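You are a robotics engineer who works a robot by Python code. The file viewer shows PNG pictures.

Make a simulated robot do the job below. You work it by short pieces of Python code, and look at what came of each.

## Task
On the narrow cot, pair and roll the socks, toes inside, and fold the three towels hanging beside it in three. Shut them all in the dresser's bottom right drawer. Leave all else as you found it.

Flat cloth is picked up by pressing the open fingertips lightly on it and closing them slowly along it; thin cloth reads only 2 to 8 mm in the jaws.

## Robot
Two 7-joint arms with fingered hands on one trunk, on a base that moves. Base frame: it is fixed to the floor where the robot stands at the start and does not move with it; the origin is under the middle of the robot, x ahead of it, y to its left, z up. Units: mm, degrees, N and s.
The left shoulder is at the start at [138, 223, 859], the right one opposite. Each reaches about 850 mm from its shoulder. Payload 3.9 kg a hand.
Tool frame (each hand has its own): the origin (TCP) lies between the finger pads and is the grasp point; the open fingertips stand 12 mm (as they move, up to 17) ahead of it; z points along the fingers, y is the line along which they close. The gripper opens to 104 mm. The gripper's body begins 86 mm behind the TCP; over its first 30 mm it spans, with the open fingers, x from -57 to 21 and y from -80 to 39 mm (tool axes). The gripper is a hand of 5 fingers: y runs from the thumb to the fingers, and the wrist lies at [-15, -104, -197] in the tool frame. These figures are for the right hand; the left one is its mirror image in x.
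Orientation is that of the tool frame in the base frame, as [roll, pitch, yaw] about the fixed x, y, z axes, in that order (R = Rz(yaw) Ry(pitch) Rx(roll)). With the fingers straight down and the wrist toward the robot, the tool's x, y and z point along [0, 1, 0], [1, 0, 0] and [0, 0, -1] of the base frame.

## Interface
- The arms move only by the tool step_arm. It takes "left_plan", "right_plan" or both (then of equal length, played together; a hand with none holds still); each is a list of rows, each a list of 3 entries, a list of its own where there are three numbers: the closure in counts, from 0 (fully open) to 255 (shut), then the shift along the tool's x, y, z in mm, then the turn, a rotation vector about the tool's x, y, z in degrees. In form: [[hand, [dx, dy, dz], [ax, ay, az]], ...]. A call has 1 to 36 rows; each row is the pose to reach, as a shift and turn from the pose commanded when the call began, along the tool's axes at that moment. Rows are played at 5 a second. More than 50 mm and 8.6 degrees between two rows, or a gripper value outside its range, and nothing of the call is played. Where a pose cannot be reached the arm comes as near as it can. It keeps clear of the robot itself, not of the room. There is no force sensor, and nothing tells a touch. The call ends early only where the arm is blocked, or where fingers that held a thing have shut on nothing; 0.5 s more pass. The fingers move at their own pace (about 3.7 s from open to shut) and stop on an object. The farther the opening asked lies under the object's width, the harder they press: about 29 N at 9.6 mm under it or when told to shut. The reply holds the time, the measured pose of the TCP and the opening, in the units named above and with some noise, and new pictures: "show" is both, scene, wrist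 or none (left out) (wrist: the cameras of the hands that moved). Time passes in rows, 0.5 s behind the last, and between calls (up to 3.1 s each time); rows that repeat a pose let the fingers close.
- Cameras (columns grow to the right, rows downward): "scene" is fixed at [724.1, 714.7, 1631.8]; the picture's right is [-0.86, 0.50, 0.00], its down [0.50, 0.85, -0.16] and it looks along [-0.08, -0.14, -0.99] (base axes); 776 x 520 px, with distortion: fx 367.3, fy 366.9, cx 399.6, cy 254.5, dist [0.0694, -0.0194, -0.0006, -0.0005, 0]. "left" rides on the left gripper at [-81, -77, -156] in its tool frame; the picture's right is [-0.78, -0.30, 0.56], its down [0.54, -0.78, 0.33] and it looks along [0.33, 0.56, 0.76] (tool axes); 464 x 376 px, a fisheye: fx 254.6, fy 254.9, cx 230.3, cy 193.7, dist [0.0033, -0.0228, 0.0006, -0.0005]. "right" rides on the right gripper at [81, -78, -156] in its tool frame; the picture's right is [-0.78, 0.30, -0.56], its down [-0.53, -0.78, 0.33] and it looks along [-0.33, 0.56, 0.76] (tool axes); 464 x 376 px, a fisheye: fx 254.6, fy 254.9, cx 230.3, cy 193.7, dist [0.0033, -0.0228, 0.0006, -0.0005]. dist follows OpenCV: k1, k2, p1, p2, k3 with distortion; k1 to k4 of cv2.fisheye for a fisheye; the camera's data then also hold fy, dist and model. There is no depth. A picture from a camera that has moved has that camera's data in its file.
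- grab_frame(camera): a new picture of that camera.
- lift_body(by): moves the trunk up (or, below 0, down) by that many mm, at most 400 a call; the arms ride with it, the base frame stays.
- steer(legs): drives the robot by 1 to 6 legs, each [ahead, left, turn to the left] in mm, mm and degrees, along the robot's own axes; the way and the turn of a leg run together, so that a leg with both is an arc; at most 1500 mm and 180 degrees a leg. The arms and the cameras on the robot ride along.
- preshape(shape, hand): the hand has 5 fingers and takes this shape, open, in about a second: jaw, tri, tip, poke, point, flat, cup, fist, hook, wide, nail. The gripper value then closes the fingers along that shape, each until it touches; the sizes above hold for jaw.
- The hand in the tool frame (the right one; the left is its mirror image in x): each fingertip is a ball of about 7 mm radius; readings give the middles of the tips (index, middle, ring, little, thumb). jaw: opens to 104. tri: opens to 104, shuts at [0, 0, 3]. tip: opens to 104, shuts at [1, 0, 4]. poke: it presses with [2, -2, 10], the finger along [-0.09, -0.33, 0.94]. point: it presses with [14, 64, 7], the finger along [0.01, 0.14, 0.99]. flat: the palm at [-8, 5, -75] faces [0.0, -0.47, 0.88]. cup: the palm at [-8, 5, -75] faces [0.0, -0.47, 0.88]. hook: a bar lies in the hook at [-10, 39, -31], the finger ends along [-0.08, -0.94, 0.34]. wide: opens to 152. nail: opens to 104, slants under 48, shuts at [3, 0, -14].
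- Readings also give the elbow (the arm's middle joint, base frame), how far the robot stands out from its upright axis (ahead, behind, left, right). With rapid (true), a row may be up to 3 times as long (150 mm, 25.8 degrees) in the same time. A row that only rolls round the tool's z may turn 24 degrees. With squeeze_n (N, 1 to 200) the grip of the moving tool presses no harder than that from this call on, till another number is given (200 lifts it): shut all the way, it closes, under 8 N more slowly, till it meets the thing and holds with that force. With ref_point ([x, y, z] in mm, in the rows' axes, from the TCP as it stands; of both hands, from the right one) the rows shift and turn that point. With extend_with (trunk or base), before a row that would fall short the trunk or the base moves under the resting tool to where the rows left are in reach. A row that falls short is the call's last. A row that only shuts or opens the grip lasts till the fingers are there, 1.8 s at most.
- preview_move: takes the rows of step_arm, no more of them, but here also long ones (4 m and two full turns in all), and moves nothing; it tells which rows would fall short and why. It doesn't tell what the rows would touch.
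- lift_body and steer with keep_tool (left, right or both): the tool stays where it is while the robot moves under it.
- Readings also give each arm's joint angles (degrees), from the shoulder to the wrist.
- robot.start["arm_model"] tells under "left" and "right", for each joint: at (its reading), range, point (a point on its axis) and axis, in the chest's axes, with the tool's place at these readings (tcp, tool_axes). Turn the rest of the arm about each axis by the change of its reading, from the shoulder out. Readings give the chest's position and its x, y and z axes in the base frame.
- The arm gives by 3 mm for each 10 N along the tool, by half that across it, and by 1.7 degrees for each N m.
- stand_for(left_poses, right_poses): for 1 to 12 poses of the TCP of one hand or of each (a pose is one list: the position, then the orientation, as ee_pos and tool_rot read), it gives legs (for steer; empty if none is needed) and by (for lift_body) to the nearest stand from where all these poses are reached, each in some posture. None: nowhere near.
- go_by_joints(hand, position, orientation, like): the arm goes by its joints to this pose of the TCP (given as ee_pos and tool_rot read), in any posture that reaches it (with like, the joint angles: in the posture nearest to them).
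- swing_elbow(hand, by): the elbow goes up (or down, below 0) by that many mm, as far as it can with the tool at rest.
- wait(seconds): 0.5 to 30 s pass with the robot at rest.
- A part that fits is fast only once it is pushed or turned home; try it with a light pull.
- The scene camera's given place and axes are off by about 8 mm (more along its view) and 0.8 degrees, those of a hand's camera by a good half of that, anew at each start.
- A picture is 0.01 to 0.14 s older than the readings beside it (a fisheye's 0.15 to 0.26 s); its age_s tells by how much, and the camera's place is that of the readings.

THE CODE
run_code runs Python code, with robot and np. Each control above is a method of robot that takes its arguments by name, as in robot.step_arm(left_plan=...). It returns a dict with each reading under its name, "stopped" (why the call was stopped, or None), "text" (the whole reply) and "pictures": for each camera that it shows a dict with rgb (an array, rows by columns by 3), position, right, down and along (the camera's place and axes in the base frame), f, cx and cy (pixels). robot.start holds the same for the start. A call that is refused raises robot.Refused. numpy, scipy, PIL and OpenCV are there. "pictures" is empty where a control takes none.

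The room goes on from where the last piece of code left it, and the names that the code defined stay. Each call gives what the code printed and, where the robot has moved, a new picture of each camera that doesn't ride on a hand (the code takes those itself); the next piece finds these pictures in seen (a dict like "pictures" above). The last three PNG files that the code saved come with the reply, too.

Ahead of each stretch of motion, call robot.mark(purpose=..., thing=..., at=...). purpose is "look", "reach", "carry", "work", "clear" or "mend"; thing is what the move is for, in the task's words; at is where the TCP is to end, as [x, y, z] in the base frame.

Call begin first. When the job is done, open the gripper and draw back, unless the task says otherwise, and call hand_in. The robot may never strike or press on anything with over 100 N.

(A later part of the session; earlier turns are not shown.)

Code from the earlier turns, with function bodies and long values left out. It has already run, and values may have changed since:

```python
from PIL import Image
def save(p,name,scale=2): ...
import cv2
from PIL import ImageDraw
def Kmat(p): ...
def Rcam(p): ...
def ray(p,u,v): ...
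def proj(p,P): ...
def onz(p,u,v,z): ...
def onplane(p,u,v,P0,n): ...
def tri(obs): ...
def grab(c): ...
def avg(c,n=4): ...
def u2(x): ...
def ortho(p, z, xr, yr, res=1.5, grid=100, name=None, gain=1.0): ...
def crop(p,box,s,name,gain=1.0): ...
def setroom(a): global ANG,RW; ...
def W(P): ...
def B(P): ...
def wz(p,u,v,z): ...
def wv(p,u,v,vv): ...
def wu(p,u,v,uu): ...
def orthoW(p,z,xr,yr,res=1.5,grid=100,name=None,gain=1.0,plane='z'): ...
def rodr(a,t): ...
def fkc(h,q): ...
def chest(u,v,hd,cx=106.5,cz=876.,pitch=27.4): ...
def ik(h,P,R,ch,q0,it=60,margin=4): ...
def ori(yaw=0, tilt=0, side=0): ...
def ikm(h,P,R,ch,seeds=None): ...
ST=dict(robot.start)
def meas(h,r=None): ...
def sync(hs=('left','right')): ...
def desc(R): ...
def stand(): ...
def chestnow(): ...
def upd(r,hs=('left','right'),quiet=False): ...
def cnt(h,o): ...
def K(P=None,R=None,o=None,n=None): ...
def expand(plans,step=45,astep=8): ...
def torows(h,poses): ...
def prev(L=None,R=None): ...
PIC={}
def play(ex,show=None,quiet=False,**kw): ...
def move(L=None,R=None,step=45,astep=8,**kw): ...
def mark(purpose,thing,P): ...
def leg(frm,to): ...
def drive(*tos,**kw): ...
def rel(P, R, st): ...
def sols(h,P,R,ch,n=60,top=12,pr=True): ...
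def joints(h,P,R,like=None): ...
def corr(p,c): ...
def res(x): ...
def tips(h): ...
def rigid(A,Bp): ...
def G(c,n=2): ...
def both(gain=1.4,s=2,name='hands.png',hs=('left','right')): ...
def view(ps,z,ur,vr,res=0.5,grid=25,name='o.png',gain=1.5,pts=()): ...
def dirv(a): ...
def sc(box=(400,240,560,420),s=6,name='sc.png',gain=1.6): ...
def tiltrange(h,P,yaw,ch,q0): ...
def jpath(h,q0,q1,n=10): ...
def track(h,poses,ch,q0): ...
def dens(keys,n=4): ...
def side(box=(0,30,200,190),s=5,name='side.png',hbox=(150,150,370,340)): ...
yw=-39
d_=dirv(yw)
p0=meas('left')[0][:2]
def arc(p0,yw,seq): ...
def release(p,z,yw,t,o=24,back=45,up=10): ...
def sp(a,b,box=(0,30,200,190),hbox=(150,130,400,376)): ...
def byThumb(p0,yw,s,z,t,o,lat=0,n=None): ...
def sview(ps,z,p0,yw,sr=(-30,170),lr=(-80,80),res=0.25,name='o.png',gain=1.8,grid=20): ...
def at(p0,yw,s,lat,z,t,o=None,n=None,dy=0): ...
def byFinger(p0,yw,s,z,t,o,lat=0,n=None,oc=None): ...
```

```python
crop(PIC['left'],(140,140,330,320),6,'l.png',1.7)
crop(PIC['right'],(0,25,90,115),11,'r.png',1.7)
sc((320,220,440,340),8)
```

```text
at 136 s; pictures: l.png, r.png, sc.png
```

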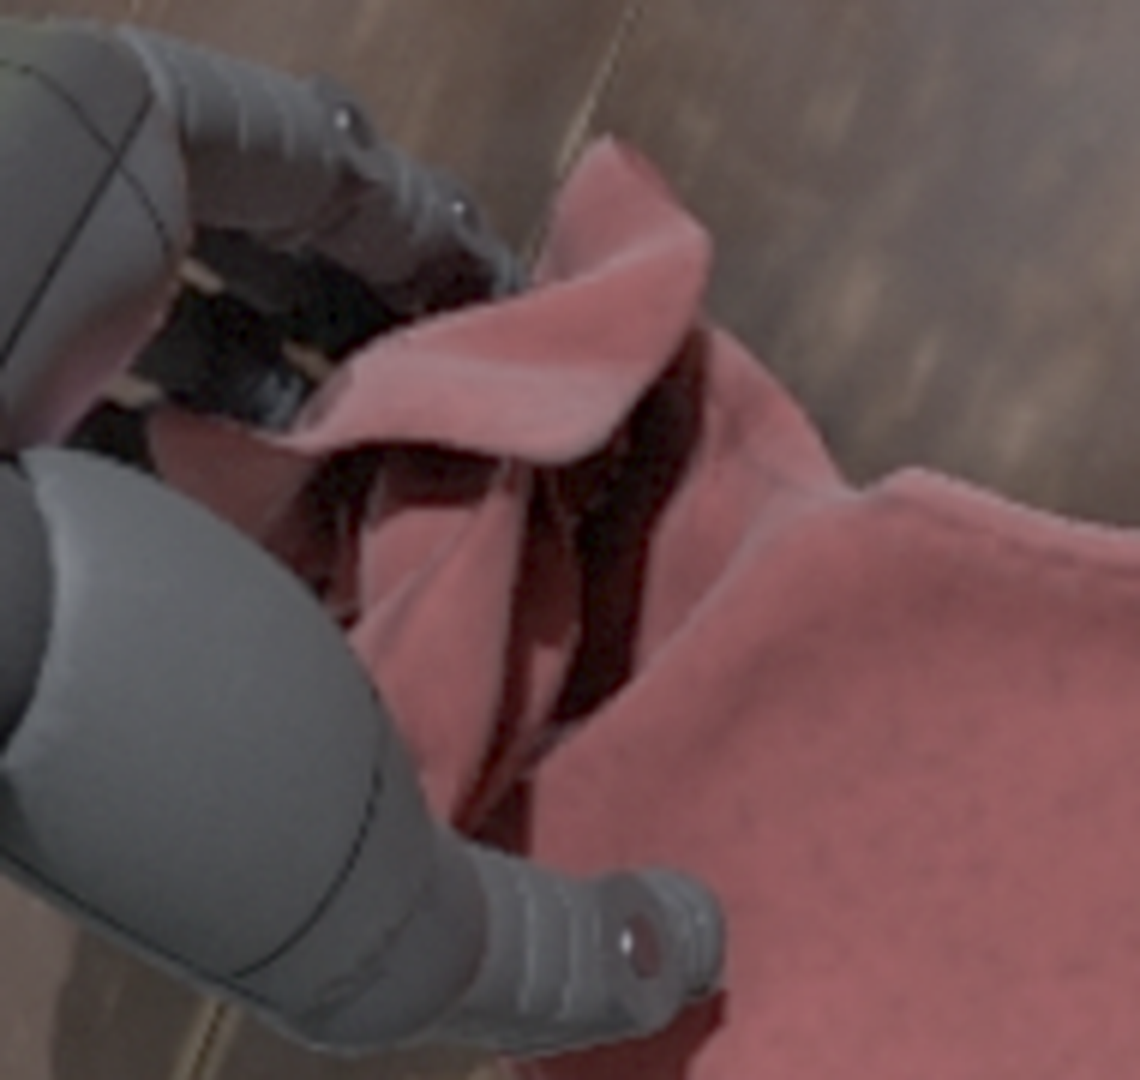

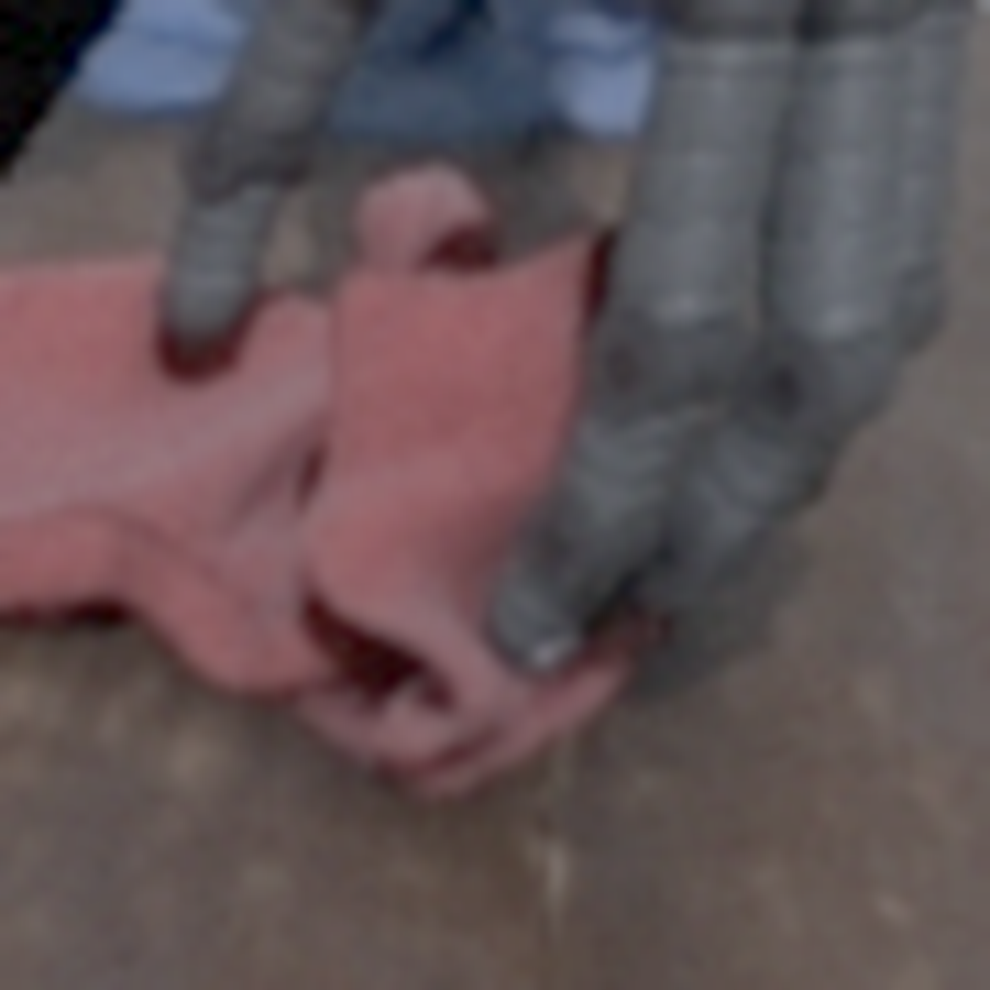

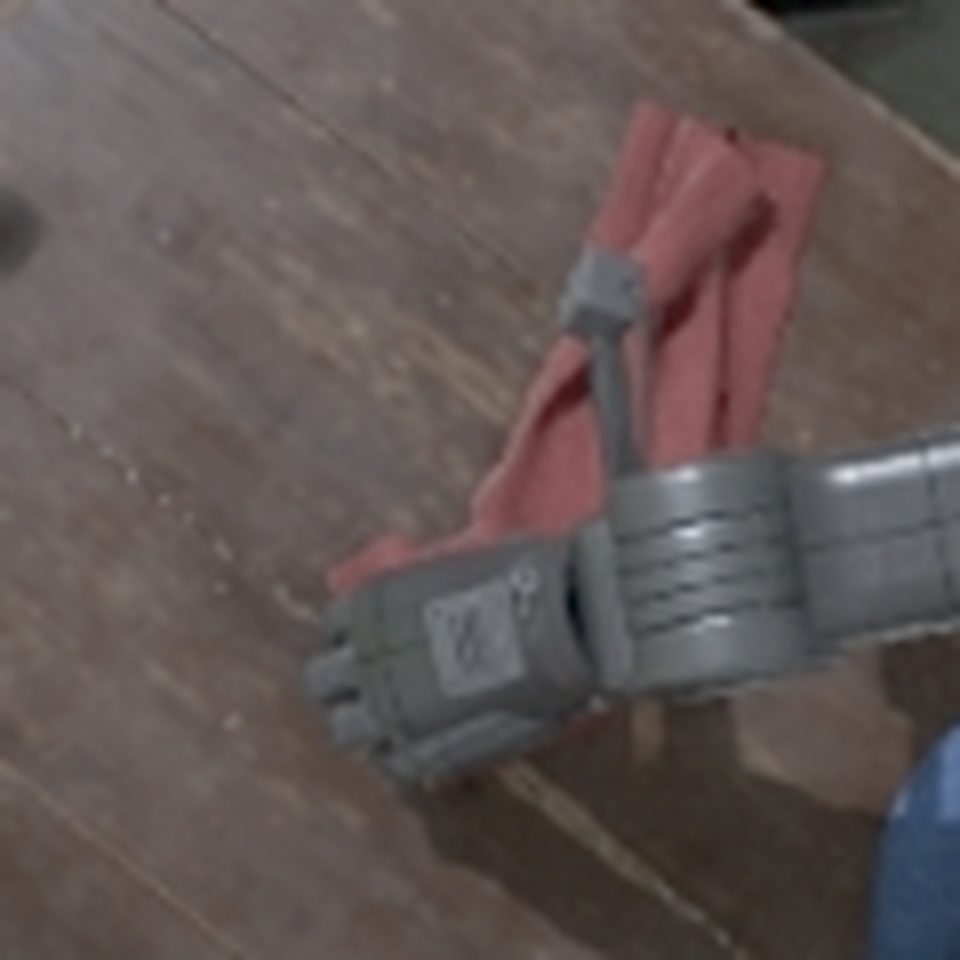

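```python
def sl(X): return np.array([(p0-X[:2])@dirv(yw),(X[:2]-p0)@dirv(yw+90),X[2]]).round(1)
def t2(a,b):
    X,e_=tri([(PIC['right'],(a[0]+.5)/11-.5,25+(a[1]+.5)/11-.5),(PIC['left'],140+(b[0]+.5)/6-.5,140+(b[1]+.5)/6-.5)]); return sl(W(X)),e_[0]
for nm,a,b in [('rspike',(335,275),(575,462)),('lspike',(605,235),(285,440)),('shoulder',(308,560),(708,245)),('corner',(430,795),(608,135)),('uptop?',(420,175),(150,425)),('uptop?',(420,175),(330,600)),('uptop?',(420,175),(420,780)),('ridge',(300,300),(530,780))]:
    print(nm,*t2(a,b))
o,d=ray(PIC['right'],38,41)
for z in (480,490,500,510):
    X=o+d*(z-o[2])/d[2]; print(sl(W(X)),(proj(PIC['left'],X)[0]-140)*6)
```

```text
rspike [133.8 -21.5 505.5] 2.3
lspike [114.5   8.8 513.6] 0.2
shoulder [107.5 -38.3 480.9] 2.2
corner [ 76.6 -31.3 463.1] 6.0
uptop? [127.6  -5.6 529.9] 16.4
uptop? [140.3   1.2 516.3] 6.3
uptop? [154.5  11.6 505.8] 0.0
ridge [158.3   4.6 488.1] 4.4
[197.6  67.3 480. ] [ 329.  1221.7]
[180.1  45.3 490. ] [ 358.4 1070.1]
[162.6  23.2 500. ] [395.1 882.8]
[145.1   1.1 510. ] [440.4 654.5]
at 136 s; pictures: none, as the robot has not moved
```

```python
mark('mend','red socks',(*(p0-110*d_),500))
r=move(L=[byFinger(p0,yw,70,478,-4,84,4),byFinger(p0,yw,50,505,0,96,4,n=4),K(n=1)],step=12)
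side(box=(0,10,160,140),hbox=(130,130,400,376))
```

```text
t=137.1 stand=[375.8  52.2  -0.3] chestz=876.7
 left: P=[948.3 300.9 509.1] err=[ 0.1 -1.   0.1] yaw-39 z[-0.0, 0.0, -1.0] open=96.1 elbow=[641. 562. 771.] q=[79, 65, -71, 108, 67, -43, 5]
at 137 s; pictures: scene, side.png
```

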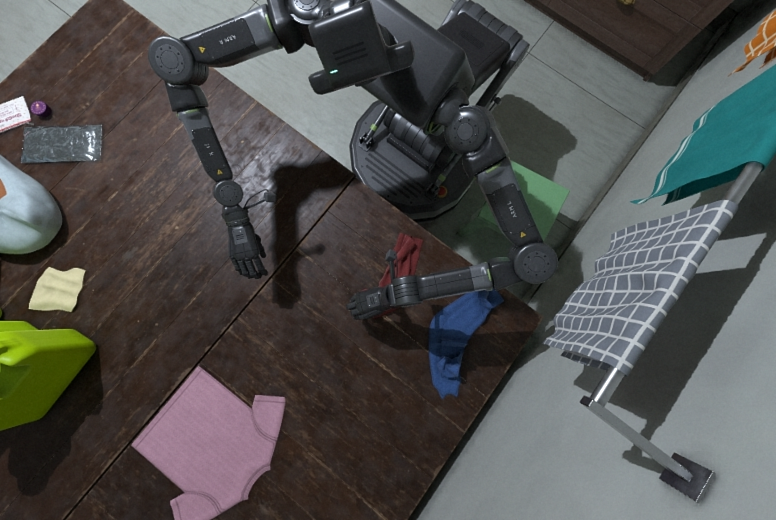

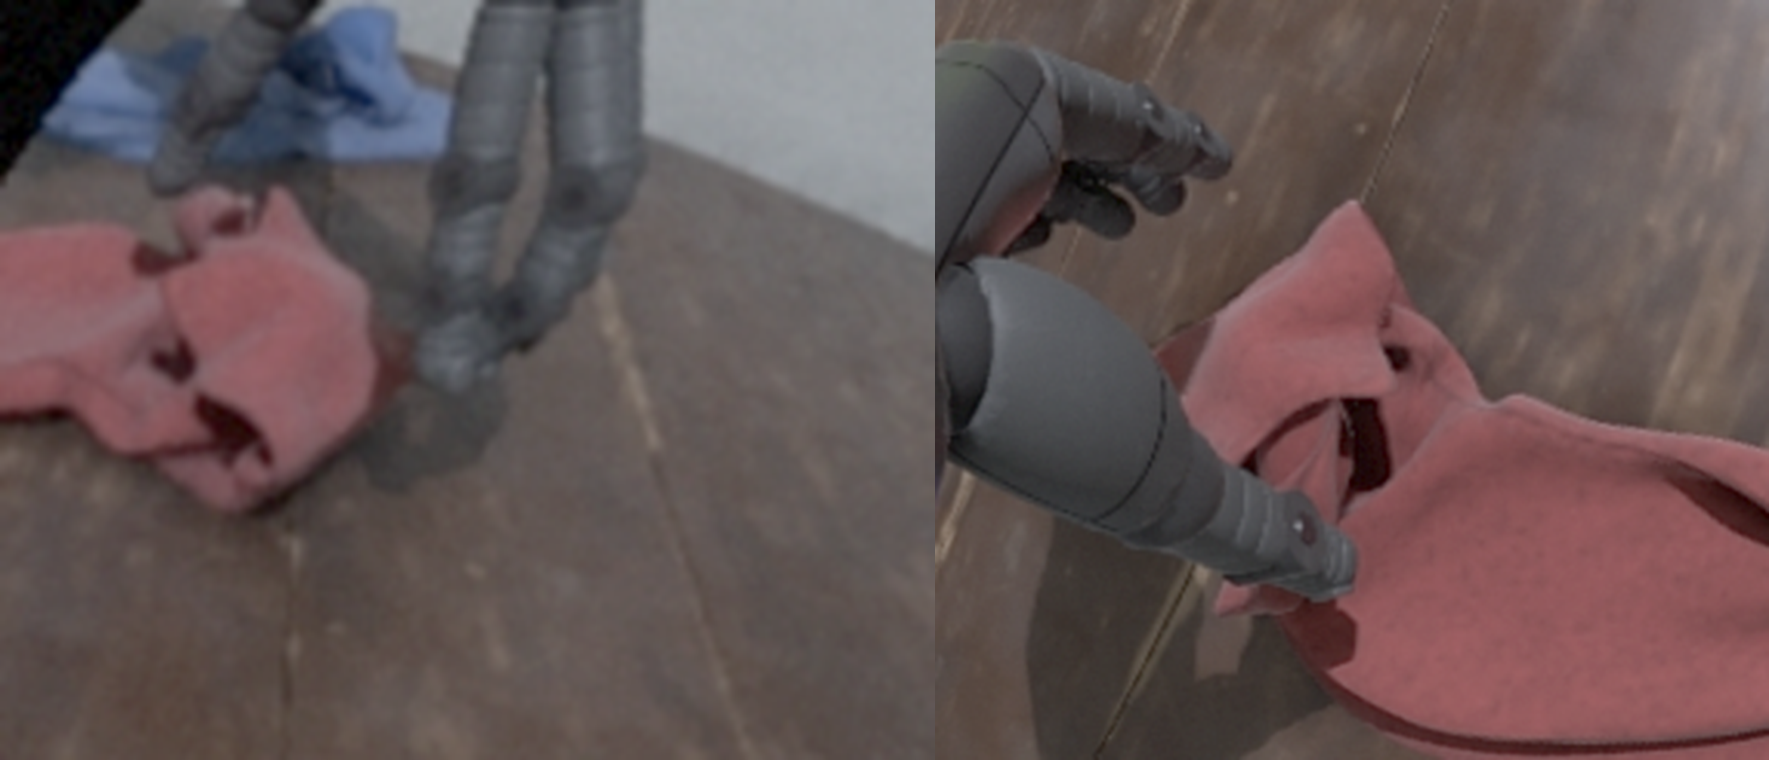

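```python
bx=(0,10,160,140);hb=(130,130,400,376)
for nm,a,b in [('rspike',(160,285),(1395,385)),('corner',(235,512),(1355,200)),('upspike',(275,188),(1218,612)),('upspike2',(205,190),(1218,612)),('upspike3',(205,190),(1300,605))]:
    X,e_=sp(a,b,bx,hb); print(nm,X,sl(X),e_)
sview([PIC['left'],PIC['right']],472,p0,yw,sr=(30,260),lr=(-90,110))
```

```text
rspike [910.8 295.5 494.1] [129.9 -24.5 494.1] 3.1
corner [952.2 251.7 467.6] [ 70.2 -32.5 467.6] 9.4
upspike [930.7 370.4 495.4] [161.6  46.2 495.4] 1.1
upspike2 [917.7 364.2 498.5] [167.8  33.3 498.5] 9.0
upspike3 [910.1 354.7 496.3] [167.8  21.  496.3] 0.3
at 137 s; pictures: o.png
```

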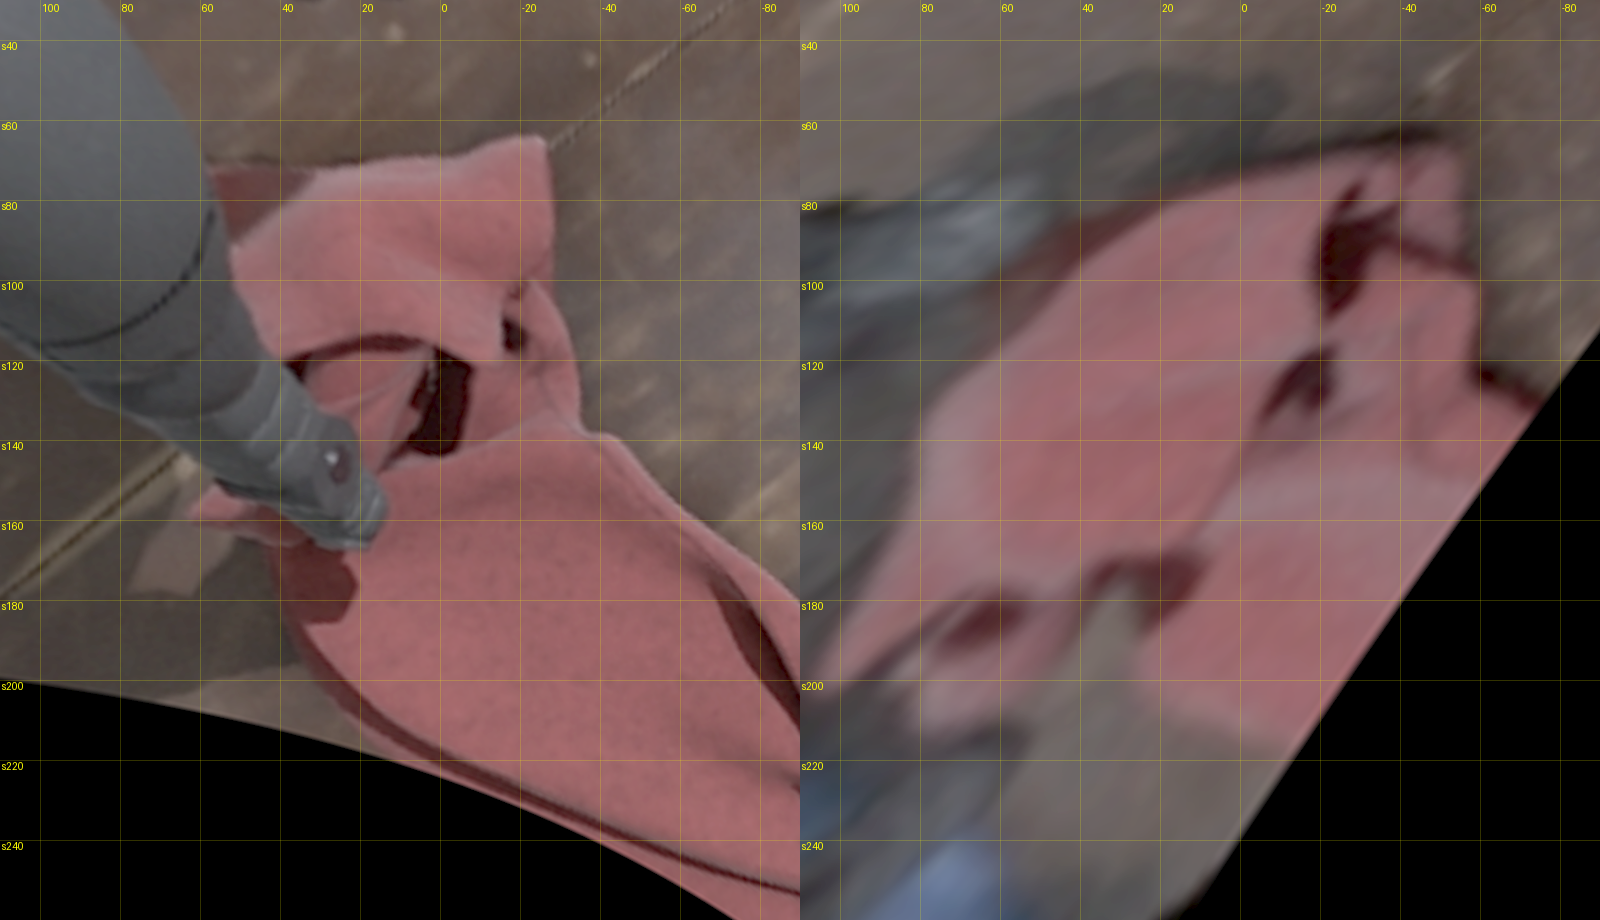

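```python
def pl(tip,s,lat,z,yaw,t,o,n=None,oc=None):
    R=ori(yaw,t); T_=np.array([*(p0-s*dirv(yw)+lat*dirv(yw+90)),z])
    off={'t':[0,-(o/2+7),3],'f':[0,(o/2+7),4],'c':[0,0,0]}[tip]
    return K(T_-R@np.array(off),R,o if oc is None else oc,n)
mark('work','red socks',(*(p0-92*d_),466))
r=move(L=[pl('t',174,20,512,-42,0,102,n=2),pl('t',172,20,488,-42,-6,102,n=2),pl('t',168,20,471,-42,-6,100,n=2),pl('t',140,17,469,-42,-7,72,n=6),pl('t',116,14,469,-42,-10,40,n=7),K(n=2)],step=14,squeeze_n=20)
side(box=bx,hbox=hb)
```

```text
t=141.7 stand=[375.8  52.2  -0.3] chestz=877.3
 left: P=[966.  297.5 466.8] err=[-0.1 -1.  -0.5] yaw-42 z[-0.13, 0.11, -0.99] open=38.0 elbow=[685. 531. 751.] q=[83, 56, -75, 96, 70, -51, -2]
at 142 s; pictures: scene, side.png
```

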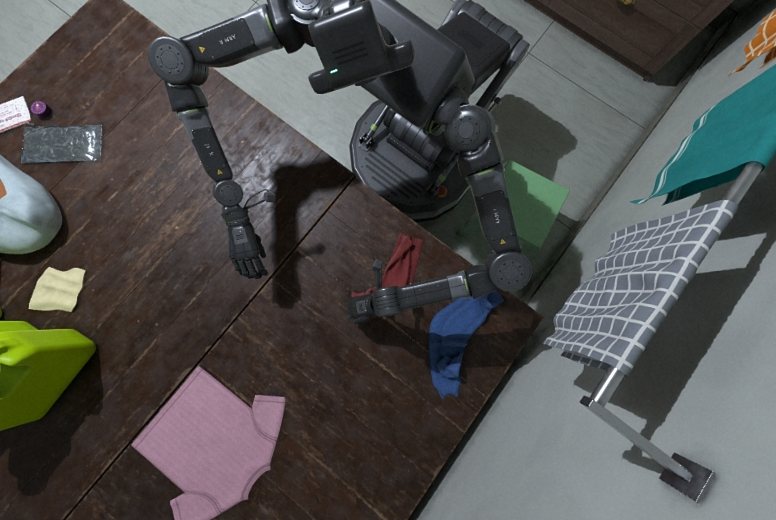

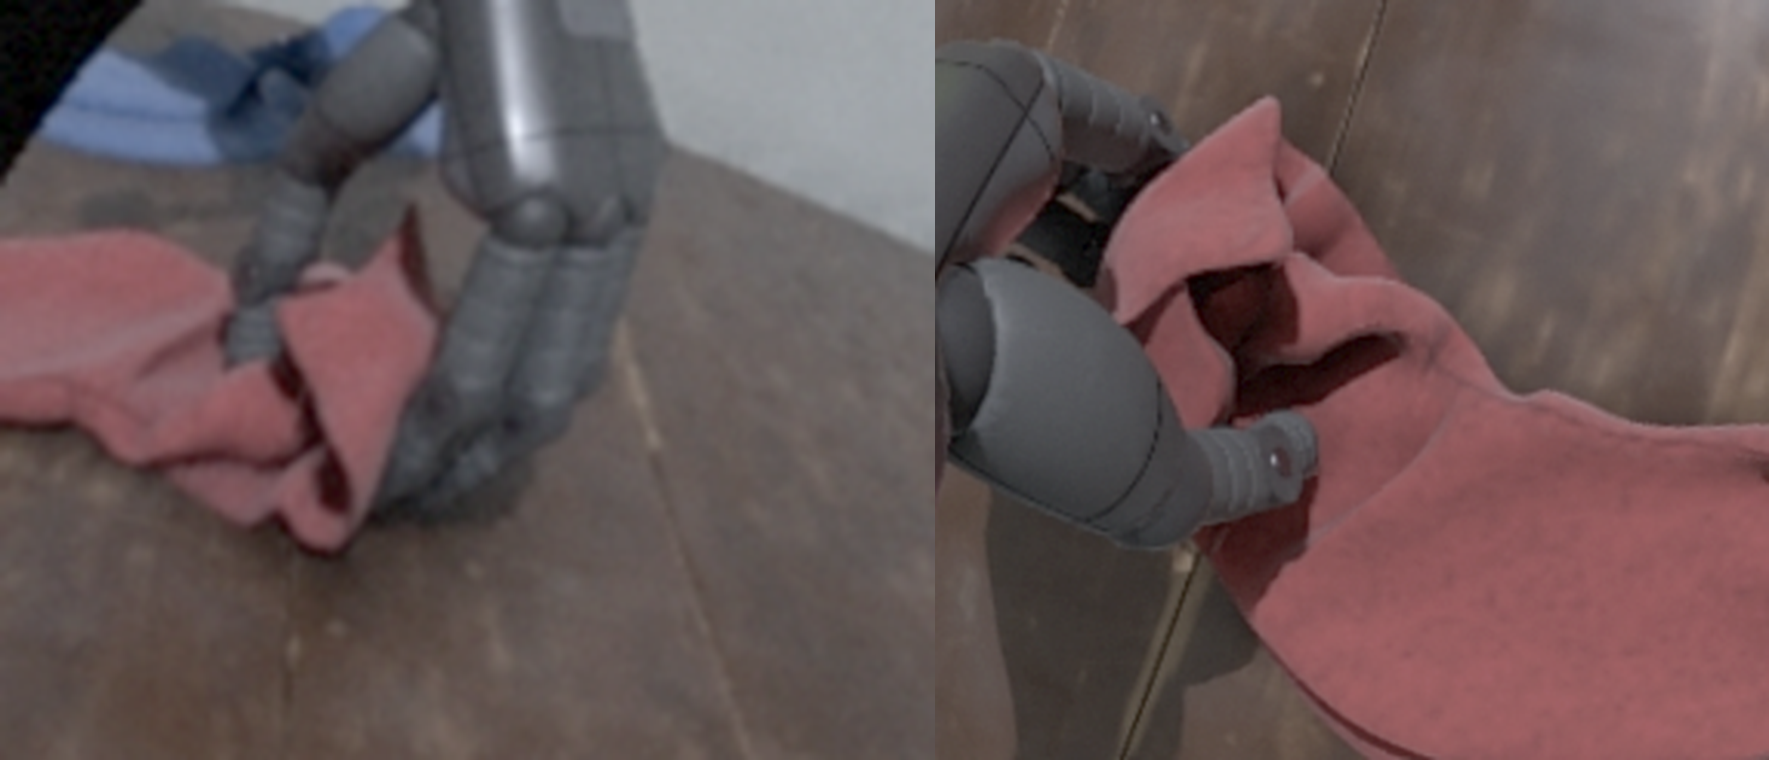

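```python
for nm,a,b in [('rspike',(278,300),(1293,255)),('lspike',(412,203),(1117,325)),('corner',(335,550),(1272,97)),('up?',(322,268),(1228,375)),('up?',(322,268),(1185,290)),('up?',(322,268),(1195,425))]:
    X,e_=sp(a,b,bx,hb); print(nm,X,sl(X),e_)
s1=760/130
o,d=ray(PIC['right'],322/s1,10+268/s1)
for z in (470,480,490,500,510):
    X=o+d*(z-o[2])/d[2]; print(sl(W(X)),(proj(PIC['left'],X)[0]-130)*760/246+[935,0])
crop(PIC['left'],(150,150,330,330),6,'l.png',1.7)
```

```text
rspike [939.9 273.6 505.1] [ 93.6 -23.1 505.1] 1.4
lspike [962.  296.1 525.7] [ 90.5   8.2 525.7] 2.1
corner [974.4 238.2 468.3] [ 44.5 -29.  468.3] 5.5
up? [948.2 300.2 503.4] [103.8   2.7 503.4] 0.8
up? [951.2 285.7 512.5] [ 92.4  -6.7 512.5] 4.7
up? [951.4 313.  499.5] [109.4  14.6 499.5] 1.3
[148.5  74.7 470. ] [1156.2  647.7]
[134.8  53.4 480. ] [1170.1  583.7]
[121.   32.2 490. ] [1187.2  504.7]
[107.2  10.9 500. ] [1208.3  407.4]
[ 93.5 -10.4 510. ] [1233.6  289.3]
at 142 s; pictures: l.png
```

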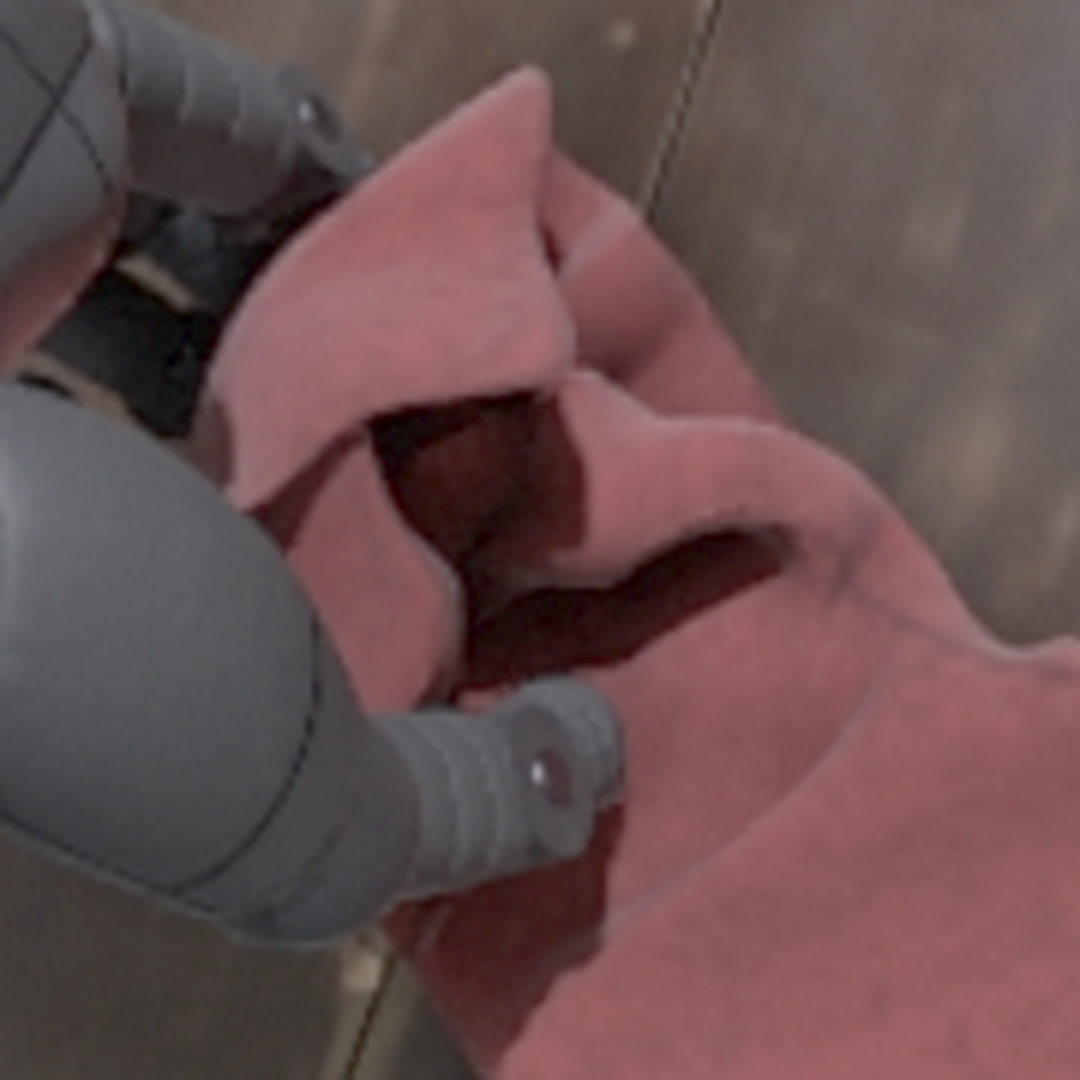

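```python
def two(ts,tz,fs,fz,lat,yaw,n=None,oc=None):
    # thumb tip centre (ts,tz) and finger tip centre (fs,fz) in the rolling plane
    D=np.hypot(ts-fs,tz-fz); t=-np.degrees(np.arctan2(tz-fz,ts-fs))+np.degrees(1/D); o=D-14
    R=ori(yaw,t); M=np.array([*(p0-(ts+fs)/2*dirv(yw)+lat*dirv(yw+90)),(tz+fz)/2])
    return K(M-R@np.array([0,0,3.5]),R,o if oc is None else oc,n)
r=move(L=[two(124,480,64,461,14,-41,n=2),two(130,505,62,466,10,-40,n=3),two(126,530,62,474,4,-39,n=3),K(n=1)],step=14)
side(box=bx,hbox=hb)
```

```text
t=143.9 stand=[375.8  52.2  -0.3] chestz=876.0
 left: P=[958.6 292.1 504.2] err=[ 0.1 -1.5 -0.5] yaw-39 z[-0.5, 0.41, -0.76] open=72.9 elbow=[769. 461. 769.] q=[97, 39, -82, 81, 75, -86, 4]
at 144 s; pictures: scene, side.png
```

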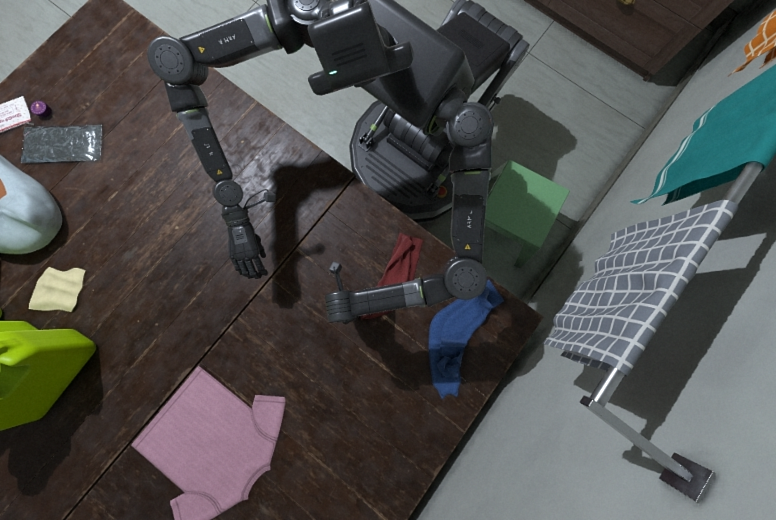

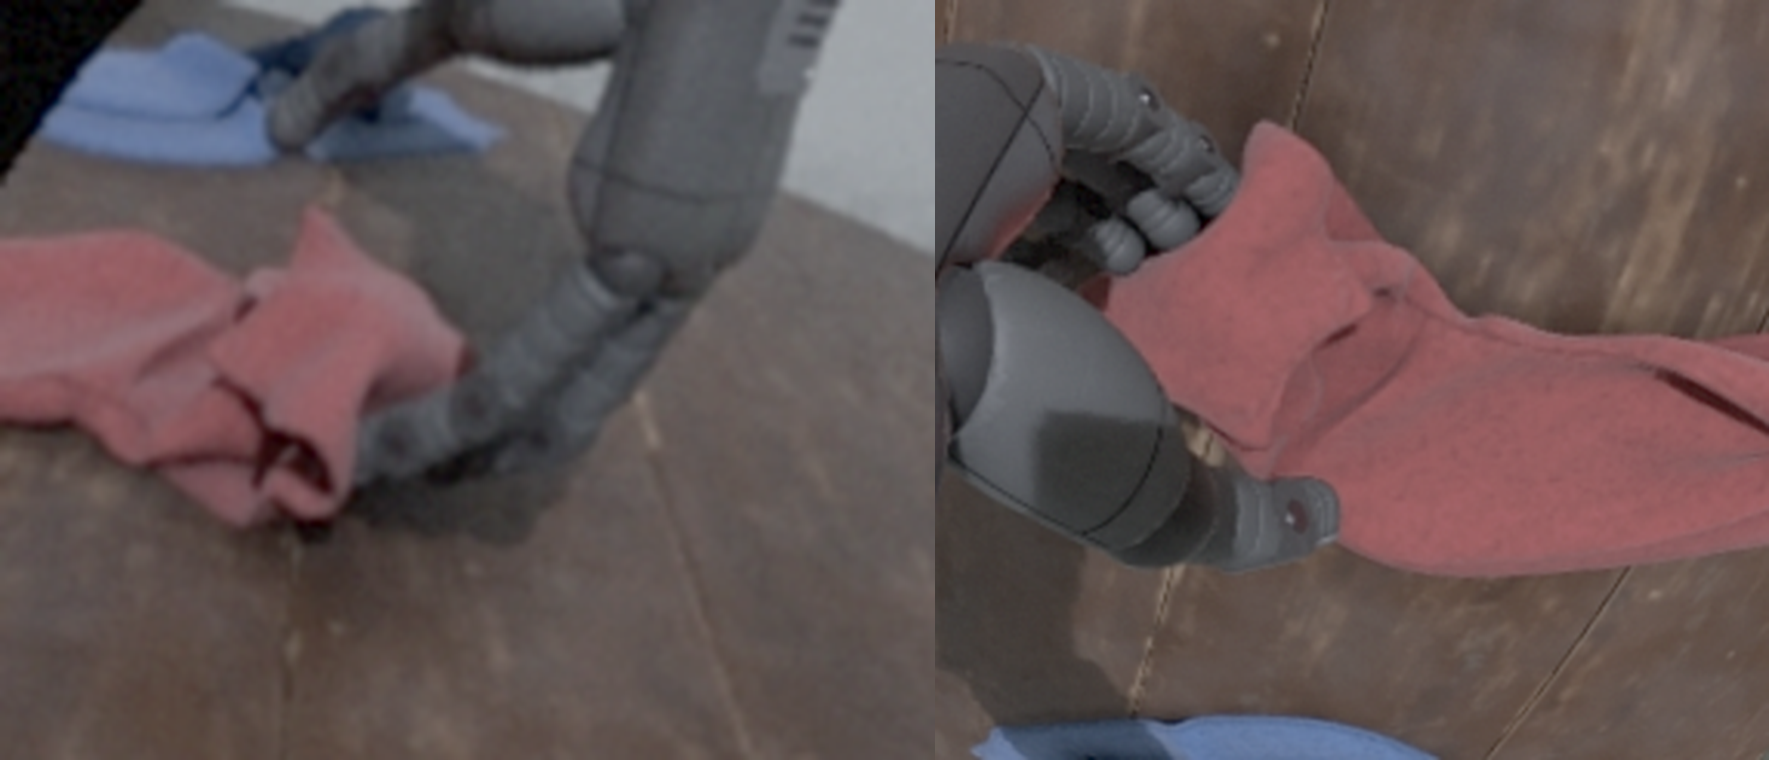

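```python
for nm,a,b in [('rspike',(210,352),(1370,292)),('lspike',(315,205),(1268,448)),('corner',(335,490),(1265,122))]:
    X,e_=sp(a,b,bx,hb); print(nm,X,sl(X),e_)
sview([PIC['left'],PIC['right']],490,p0,yw,sr=(30,200),lr=(-70,90))
```

```text
rspike [930.3 278.  486. ] [103.8 -25.9 486. ] 3.3
lspike [943.5 314.5 513.6] [116.5  10.8 513.6] 2.0
corner [969.4 245.4 475.9] [ 52.9 -26.5 475.9] 3.3
at 144 s; pictures: o.png
```

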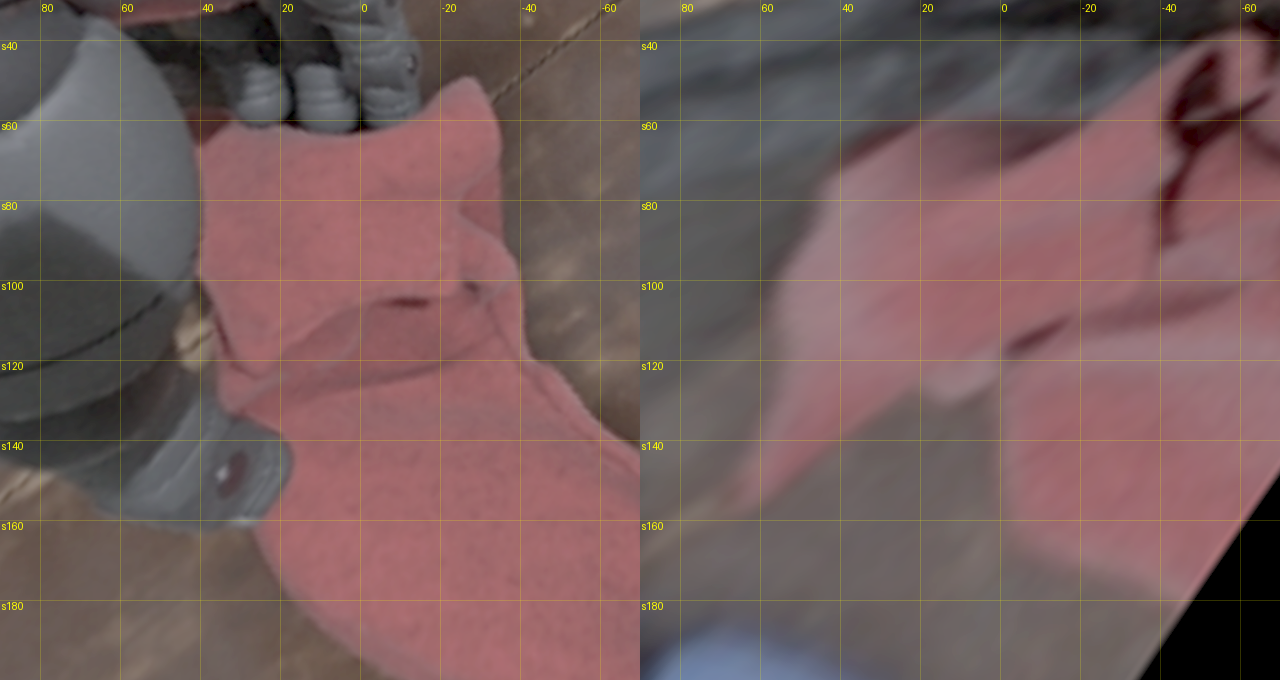

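```python
mark('work','red socks',(*(p0-138*d_),486))
r=move(L=[two(104,522,63,473,-2,-39,n=3),two(99,503,65,470,-3,-39,n=4),pl('c',82,-3,486,-39,-44,20,n=4,oc=0),K(n=2)],step=14,squeeze_n=20)
side(box=bx,hbox=hb,name='a.png')
r=move(L=[pl('c',88,-3,496,-37,-20,0),pl('c',102,-4,502,-33,10,0),pl('c',120,-7,499,-28,38,0),pl('c',138,-11,488,-23,58,0)],step=14)
side(box=bx,hbox=hb)
```

```text
t=147.2 stand=[375.8  52.2  -0.3] chestz=876.0
 left: P=[961.6 280.8 485.8] err=[-0.  -1.2 -0.2] yaw-39 z[-0.54, 0.43, -0.72] open=0.0 elbow=[781. 439. 759.] q=[96, 34, -83, 76, 74, -87, 3]
t=151.1 stand=[375.8  52.2  -0.3] chestz=875.9
 left: P=[912.4 309.9 487.8] err=[-0.7 -1.2 -0.2] yaw-23 z[0.78, -0.33, -0.53] open=0.0 elbow=[419. 417. 581.] q=[4, 26, 3, 102, -26, 26, 51]
at 156 s; pictures: scene, a.png, side.png
```

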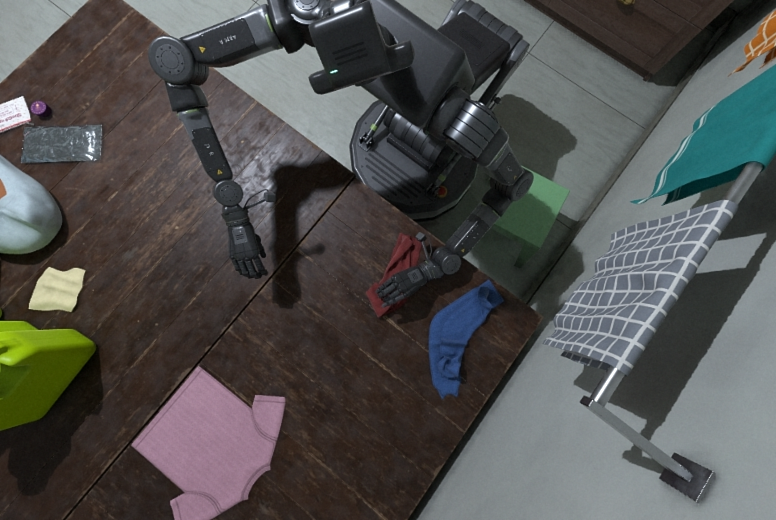

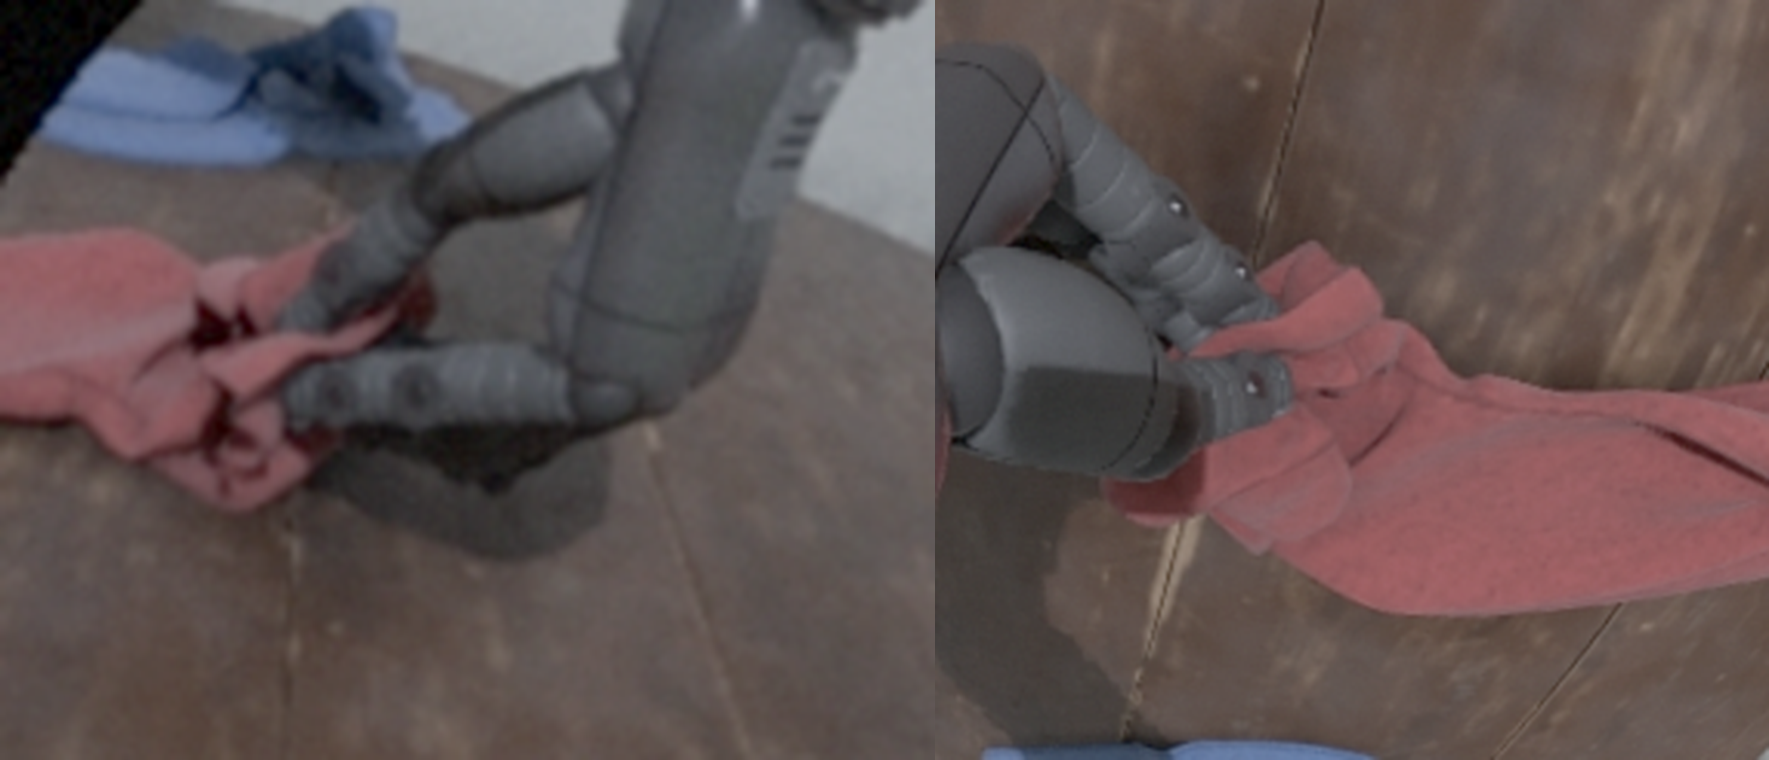

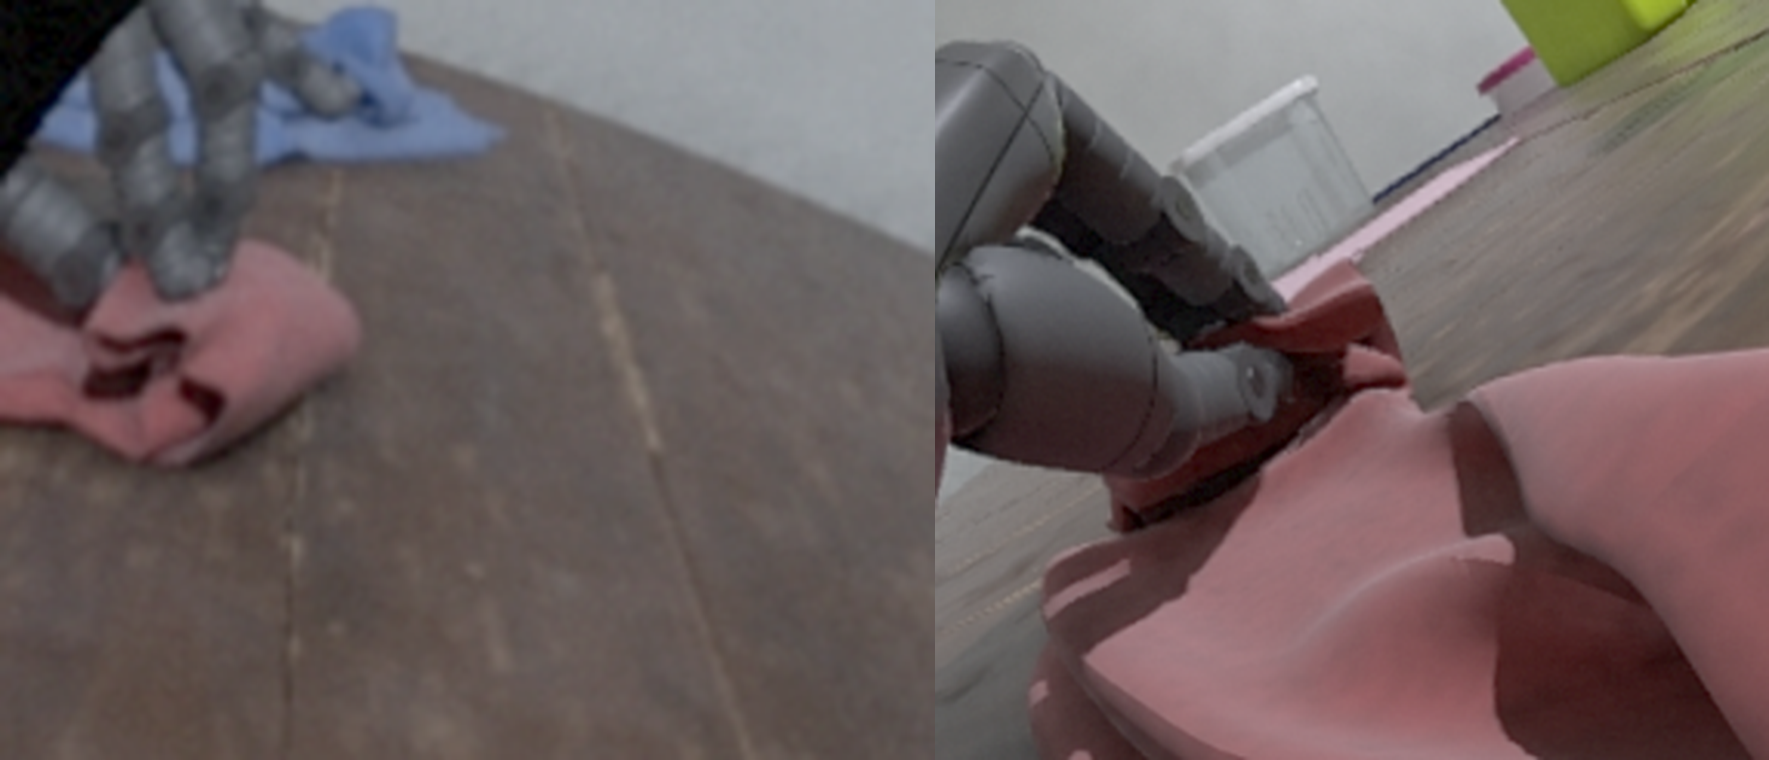

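```python
r=move(L=[pl('f',143,-14,487,-20,52,4,oc=0),pl('f',154,-18,480,-18,36,18,n=3),pl('f',161,-21,474,-16,15,36,n=4),pl('f',163,-22,470,-16,0,50,n=3),K(n=1)],step=14)
side(box=bx,hbox=hb,name='a.png')
r=move(L=[pl('f',160,-22,500,-16,-5,56,n=3),pl('f',110,-8,530,-16,-15,60,n=4)],step=20)
side(box=bx,hbox=hb)
```

```text
t=162.9 stand=[375.8  52.2  -0.3] chestz=876.1
 left: P=[855.8 326.1 474.4] err=[-0.2 -0.9  0.4] yaw-16 z[0.0, -0.0, -1.0] open=52.8 elbow=[546. 576. 739.] q=[33, 70, -37, 127, 31, -50, 43]
t=165.0 stand=[375.8  52.2  -0.3] chestz=876.0
 left: P=[903.2 304.7 543.8] err=[-0.2 -0.7  0.4] yaw-16 z[-0.25, 0.07, -0.97] open=60.3 elbow=[639. 535. 706.] q=[61, 56, -40, 118, 54, -84, 30]
at 165 s; pictures: scene, a.png, side.png
```

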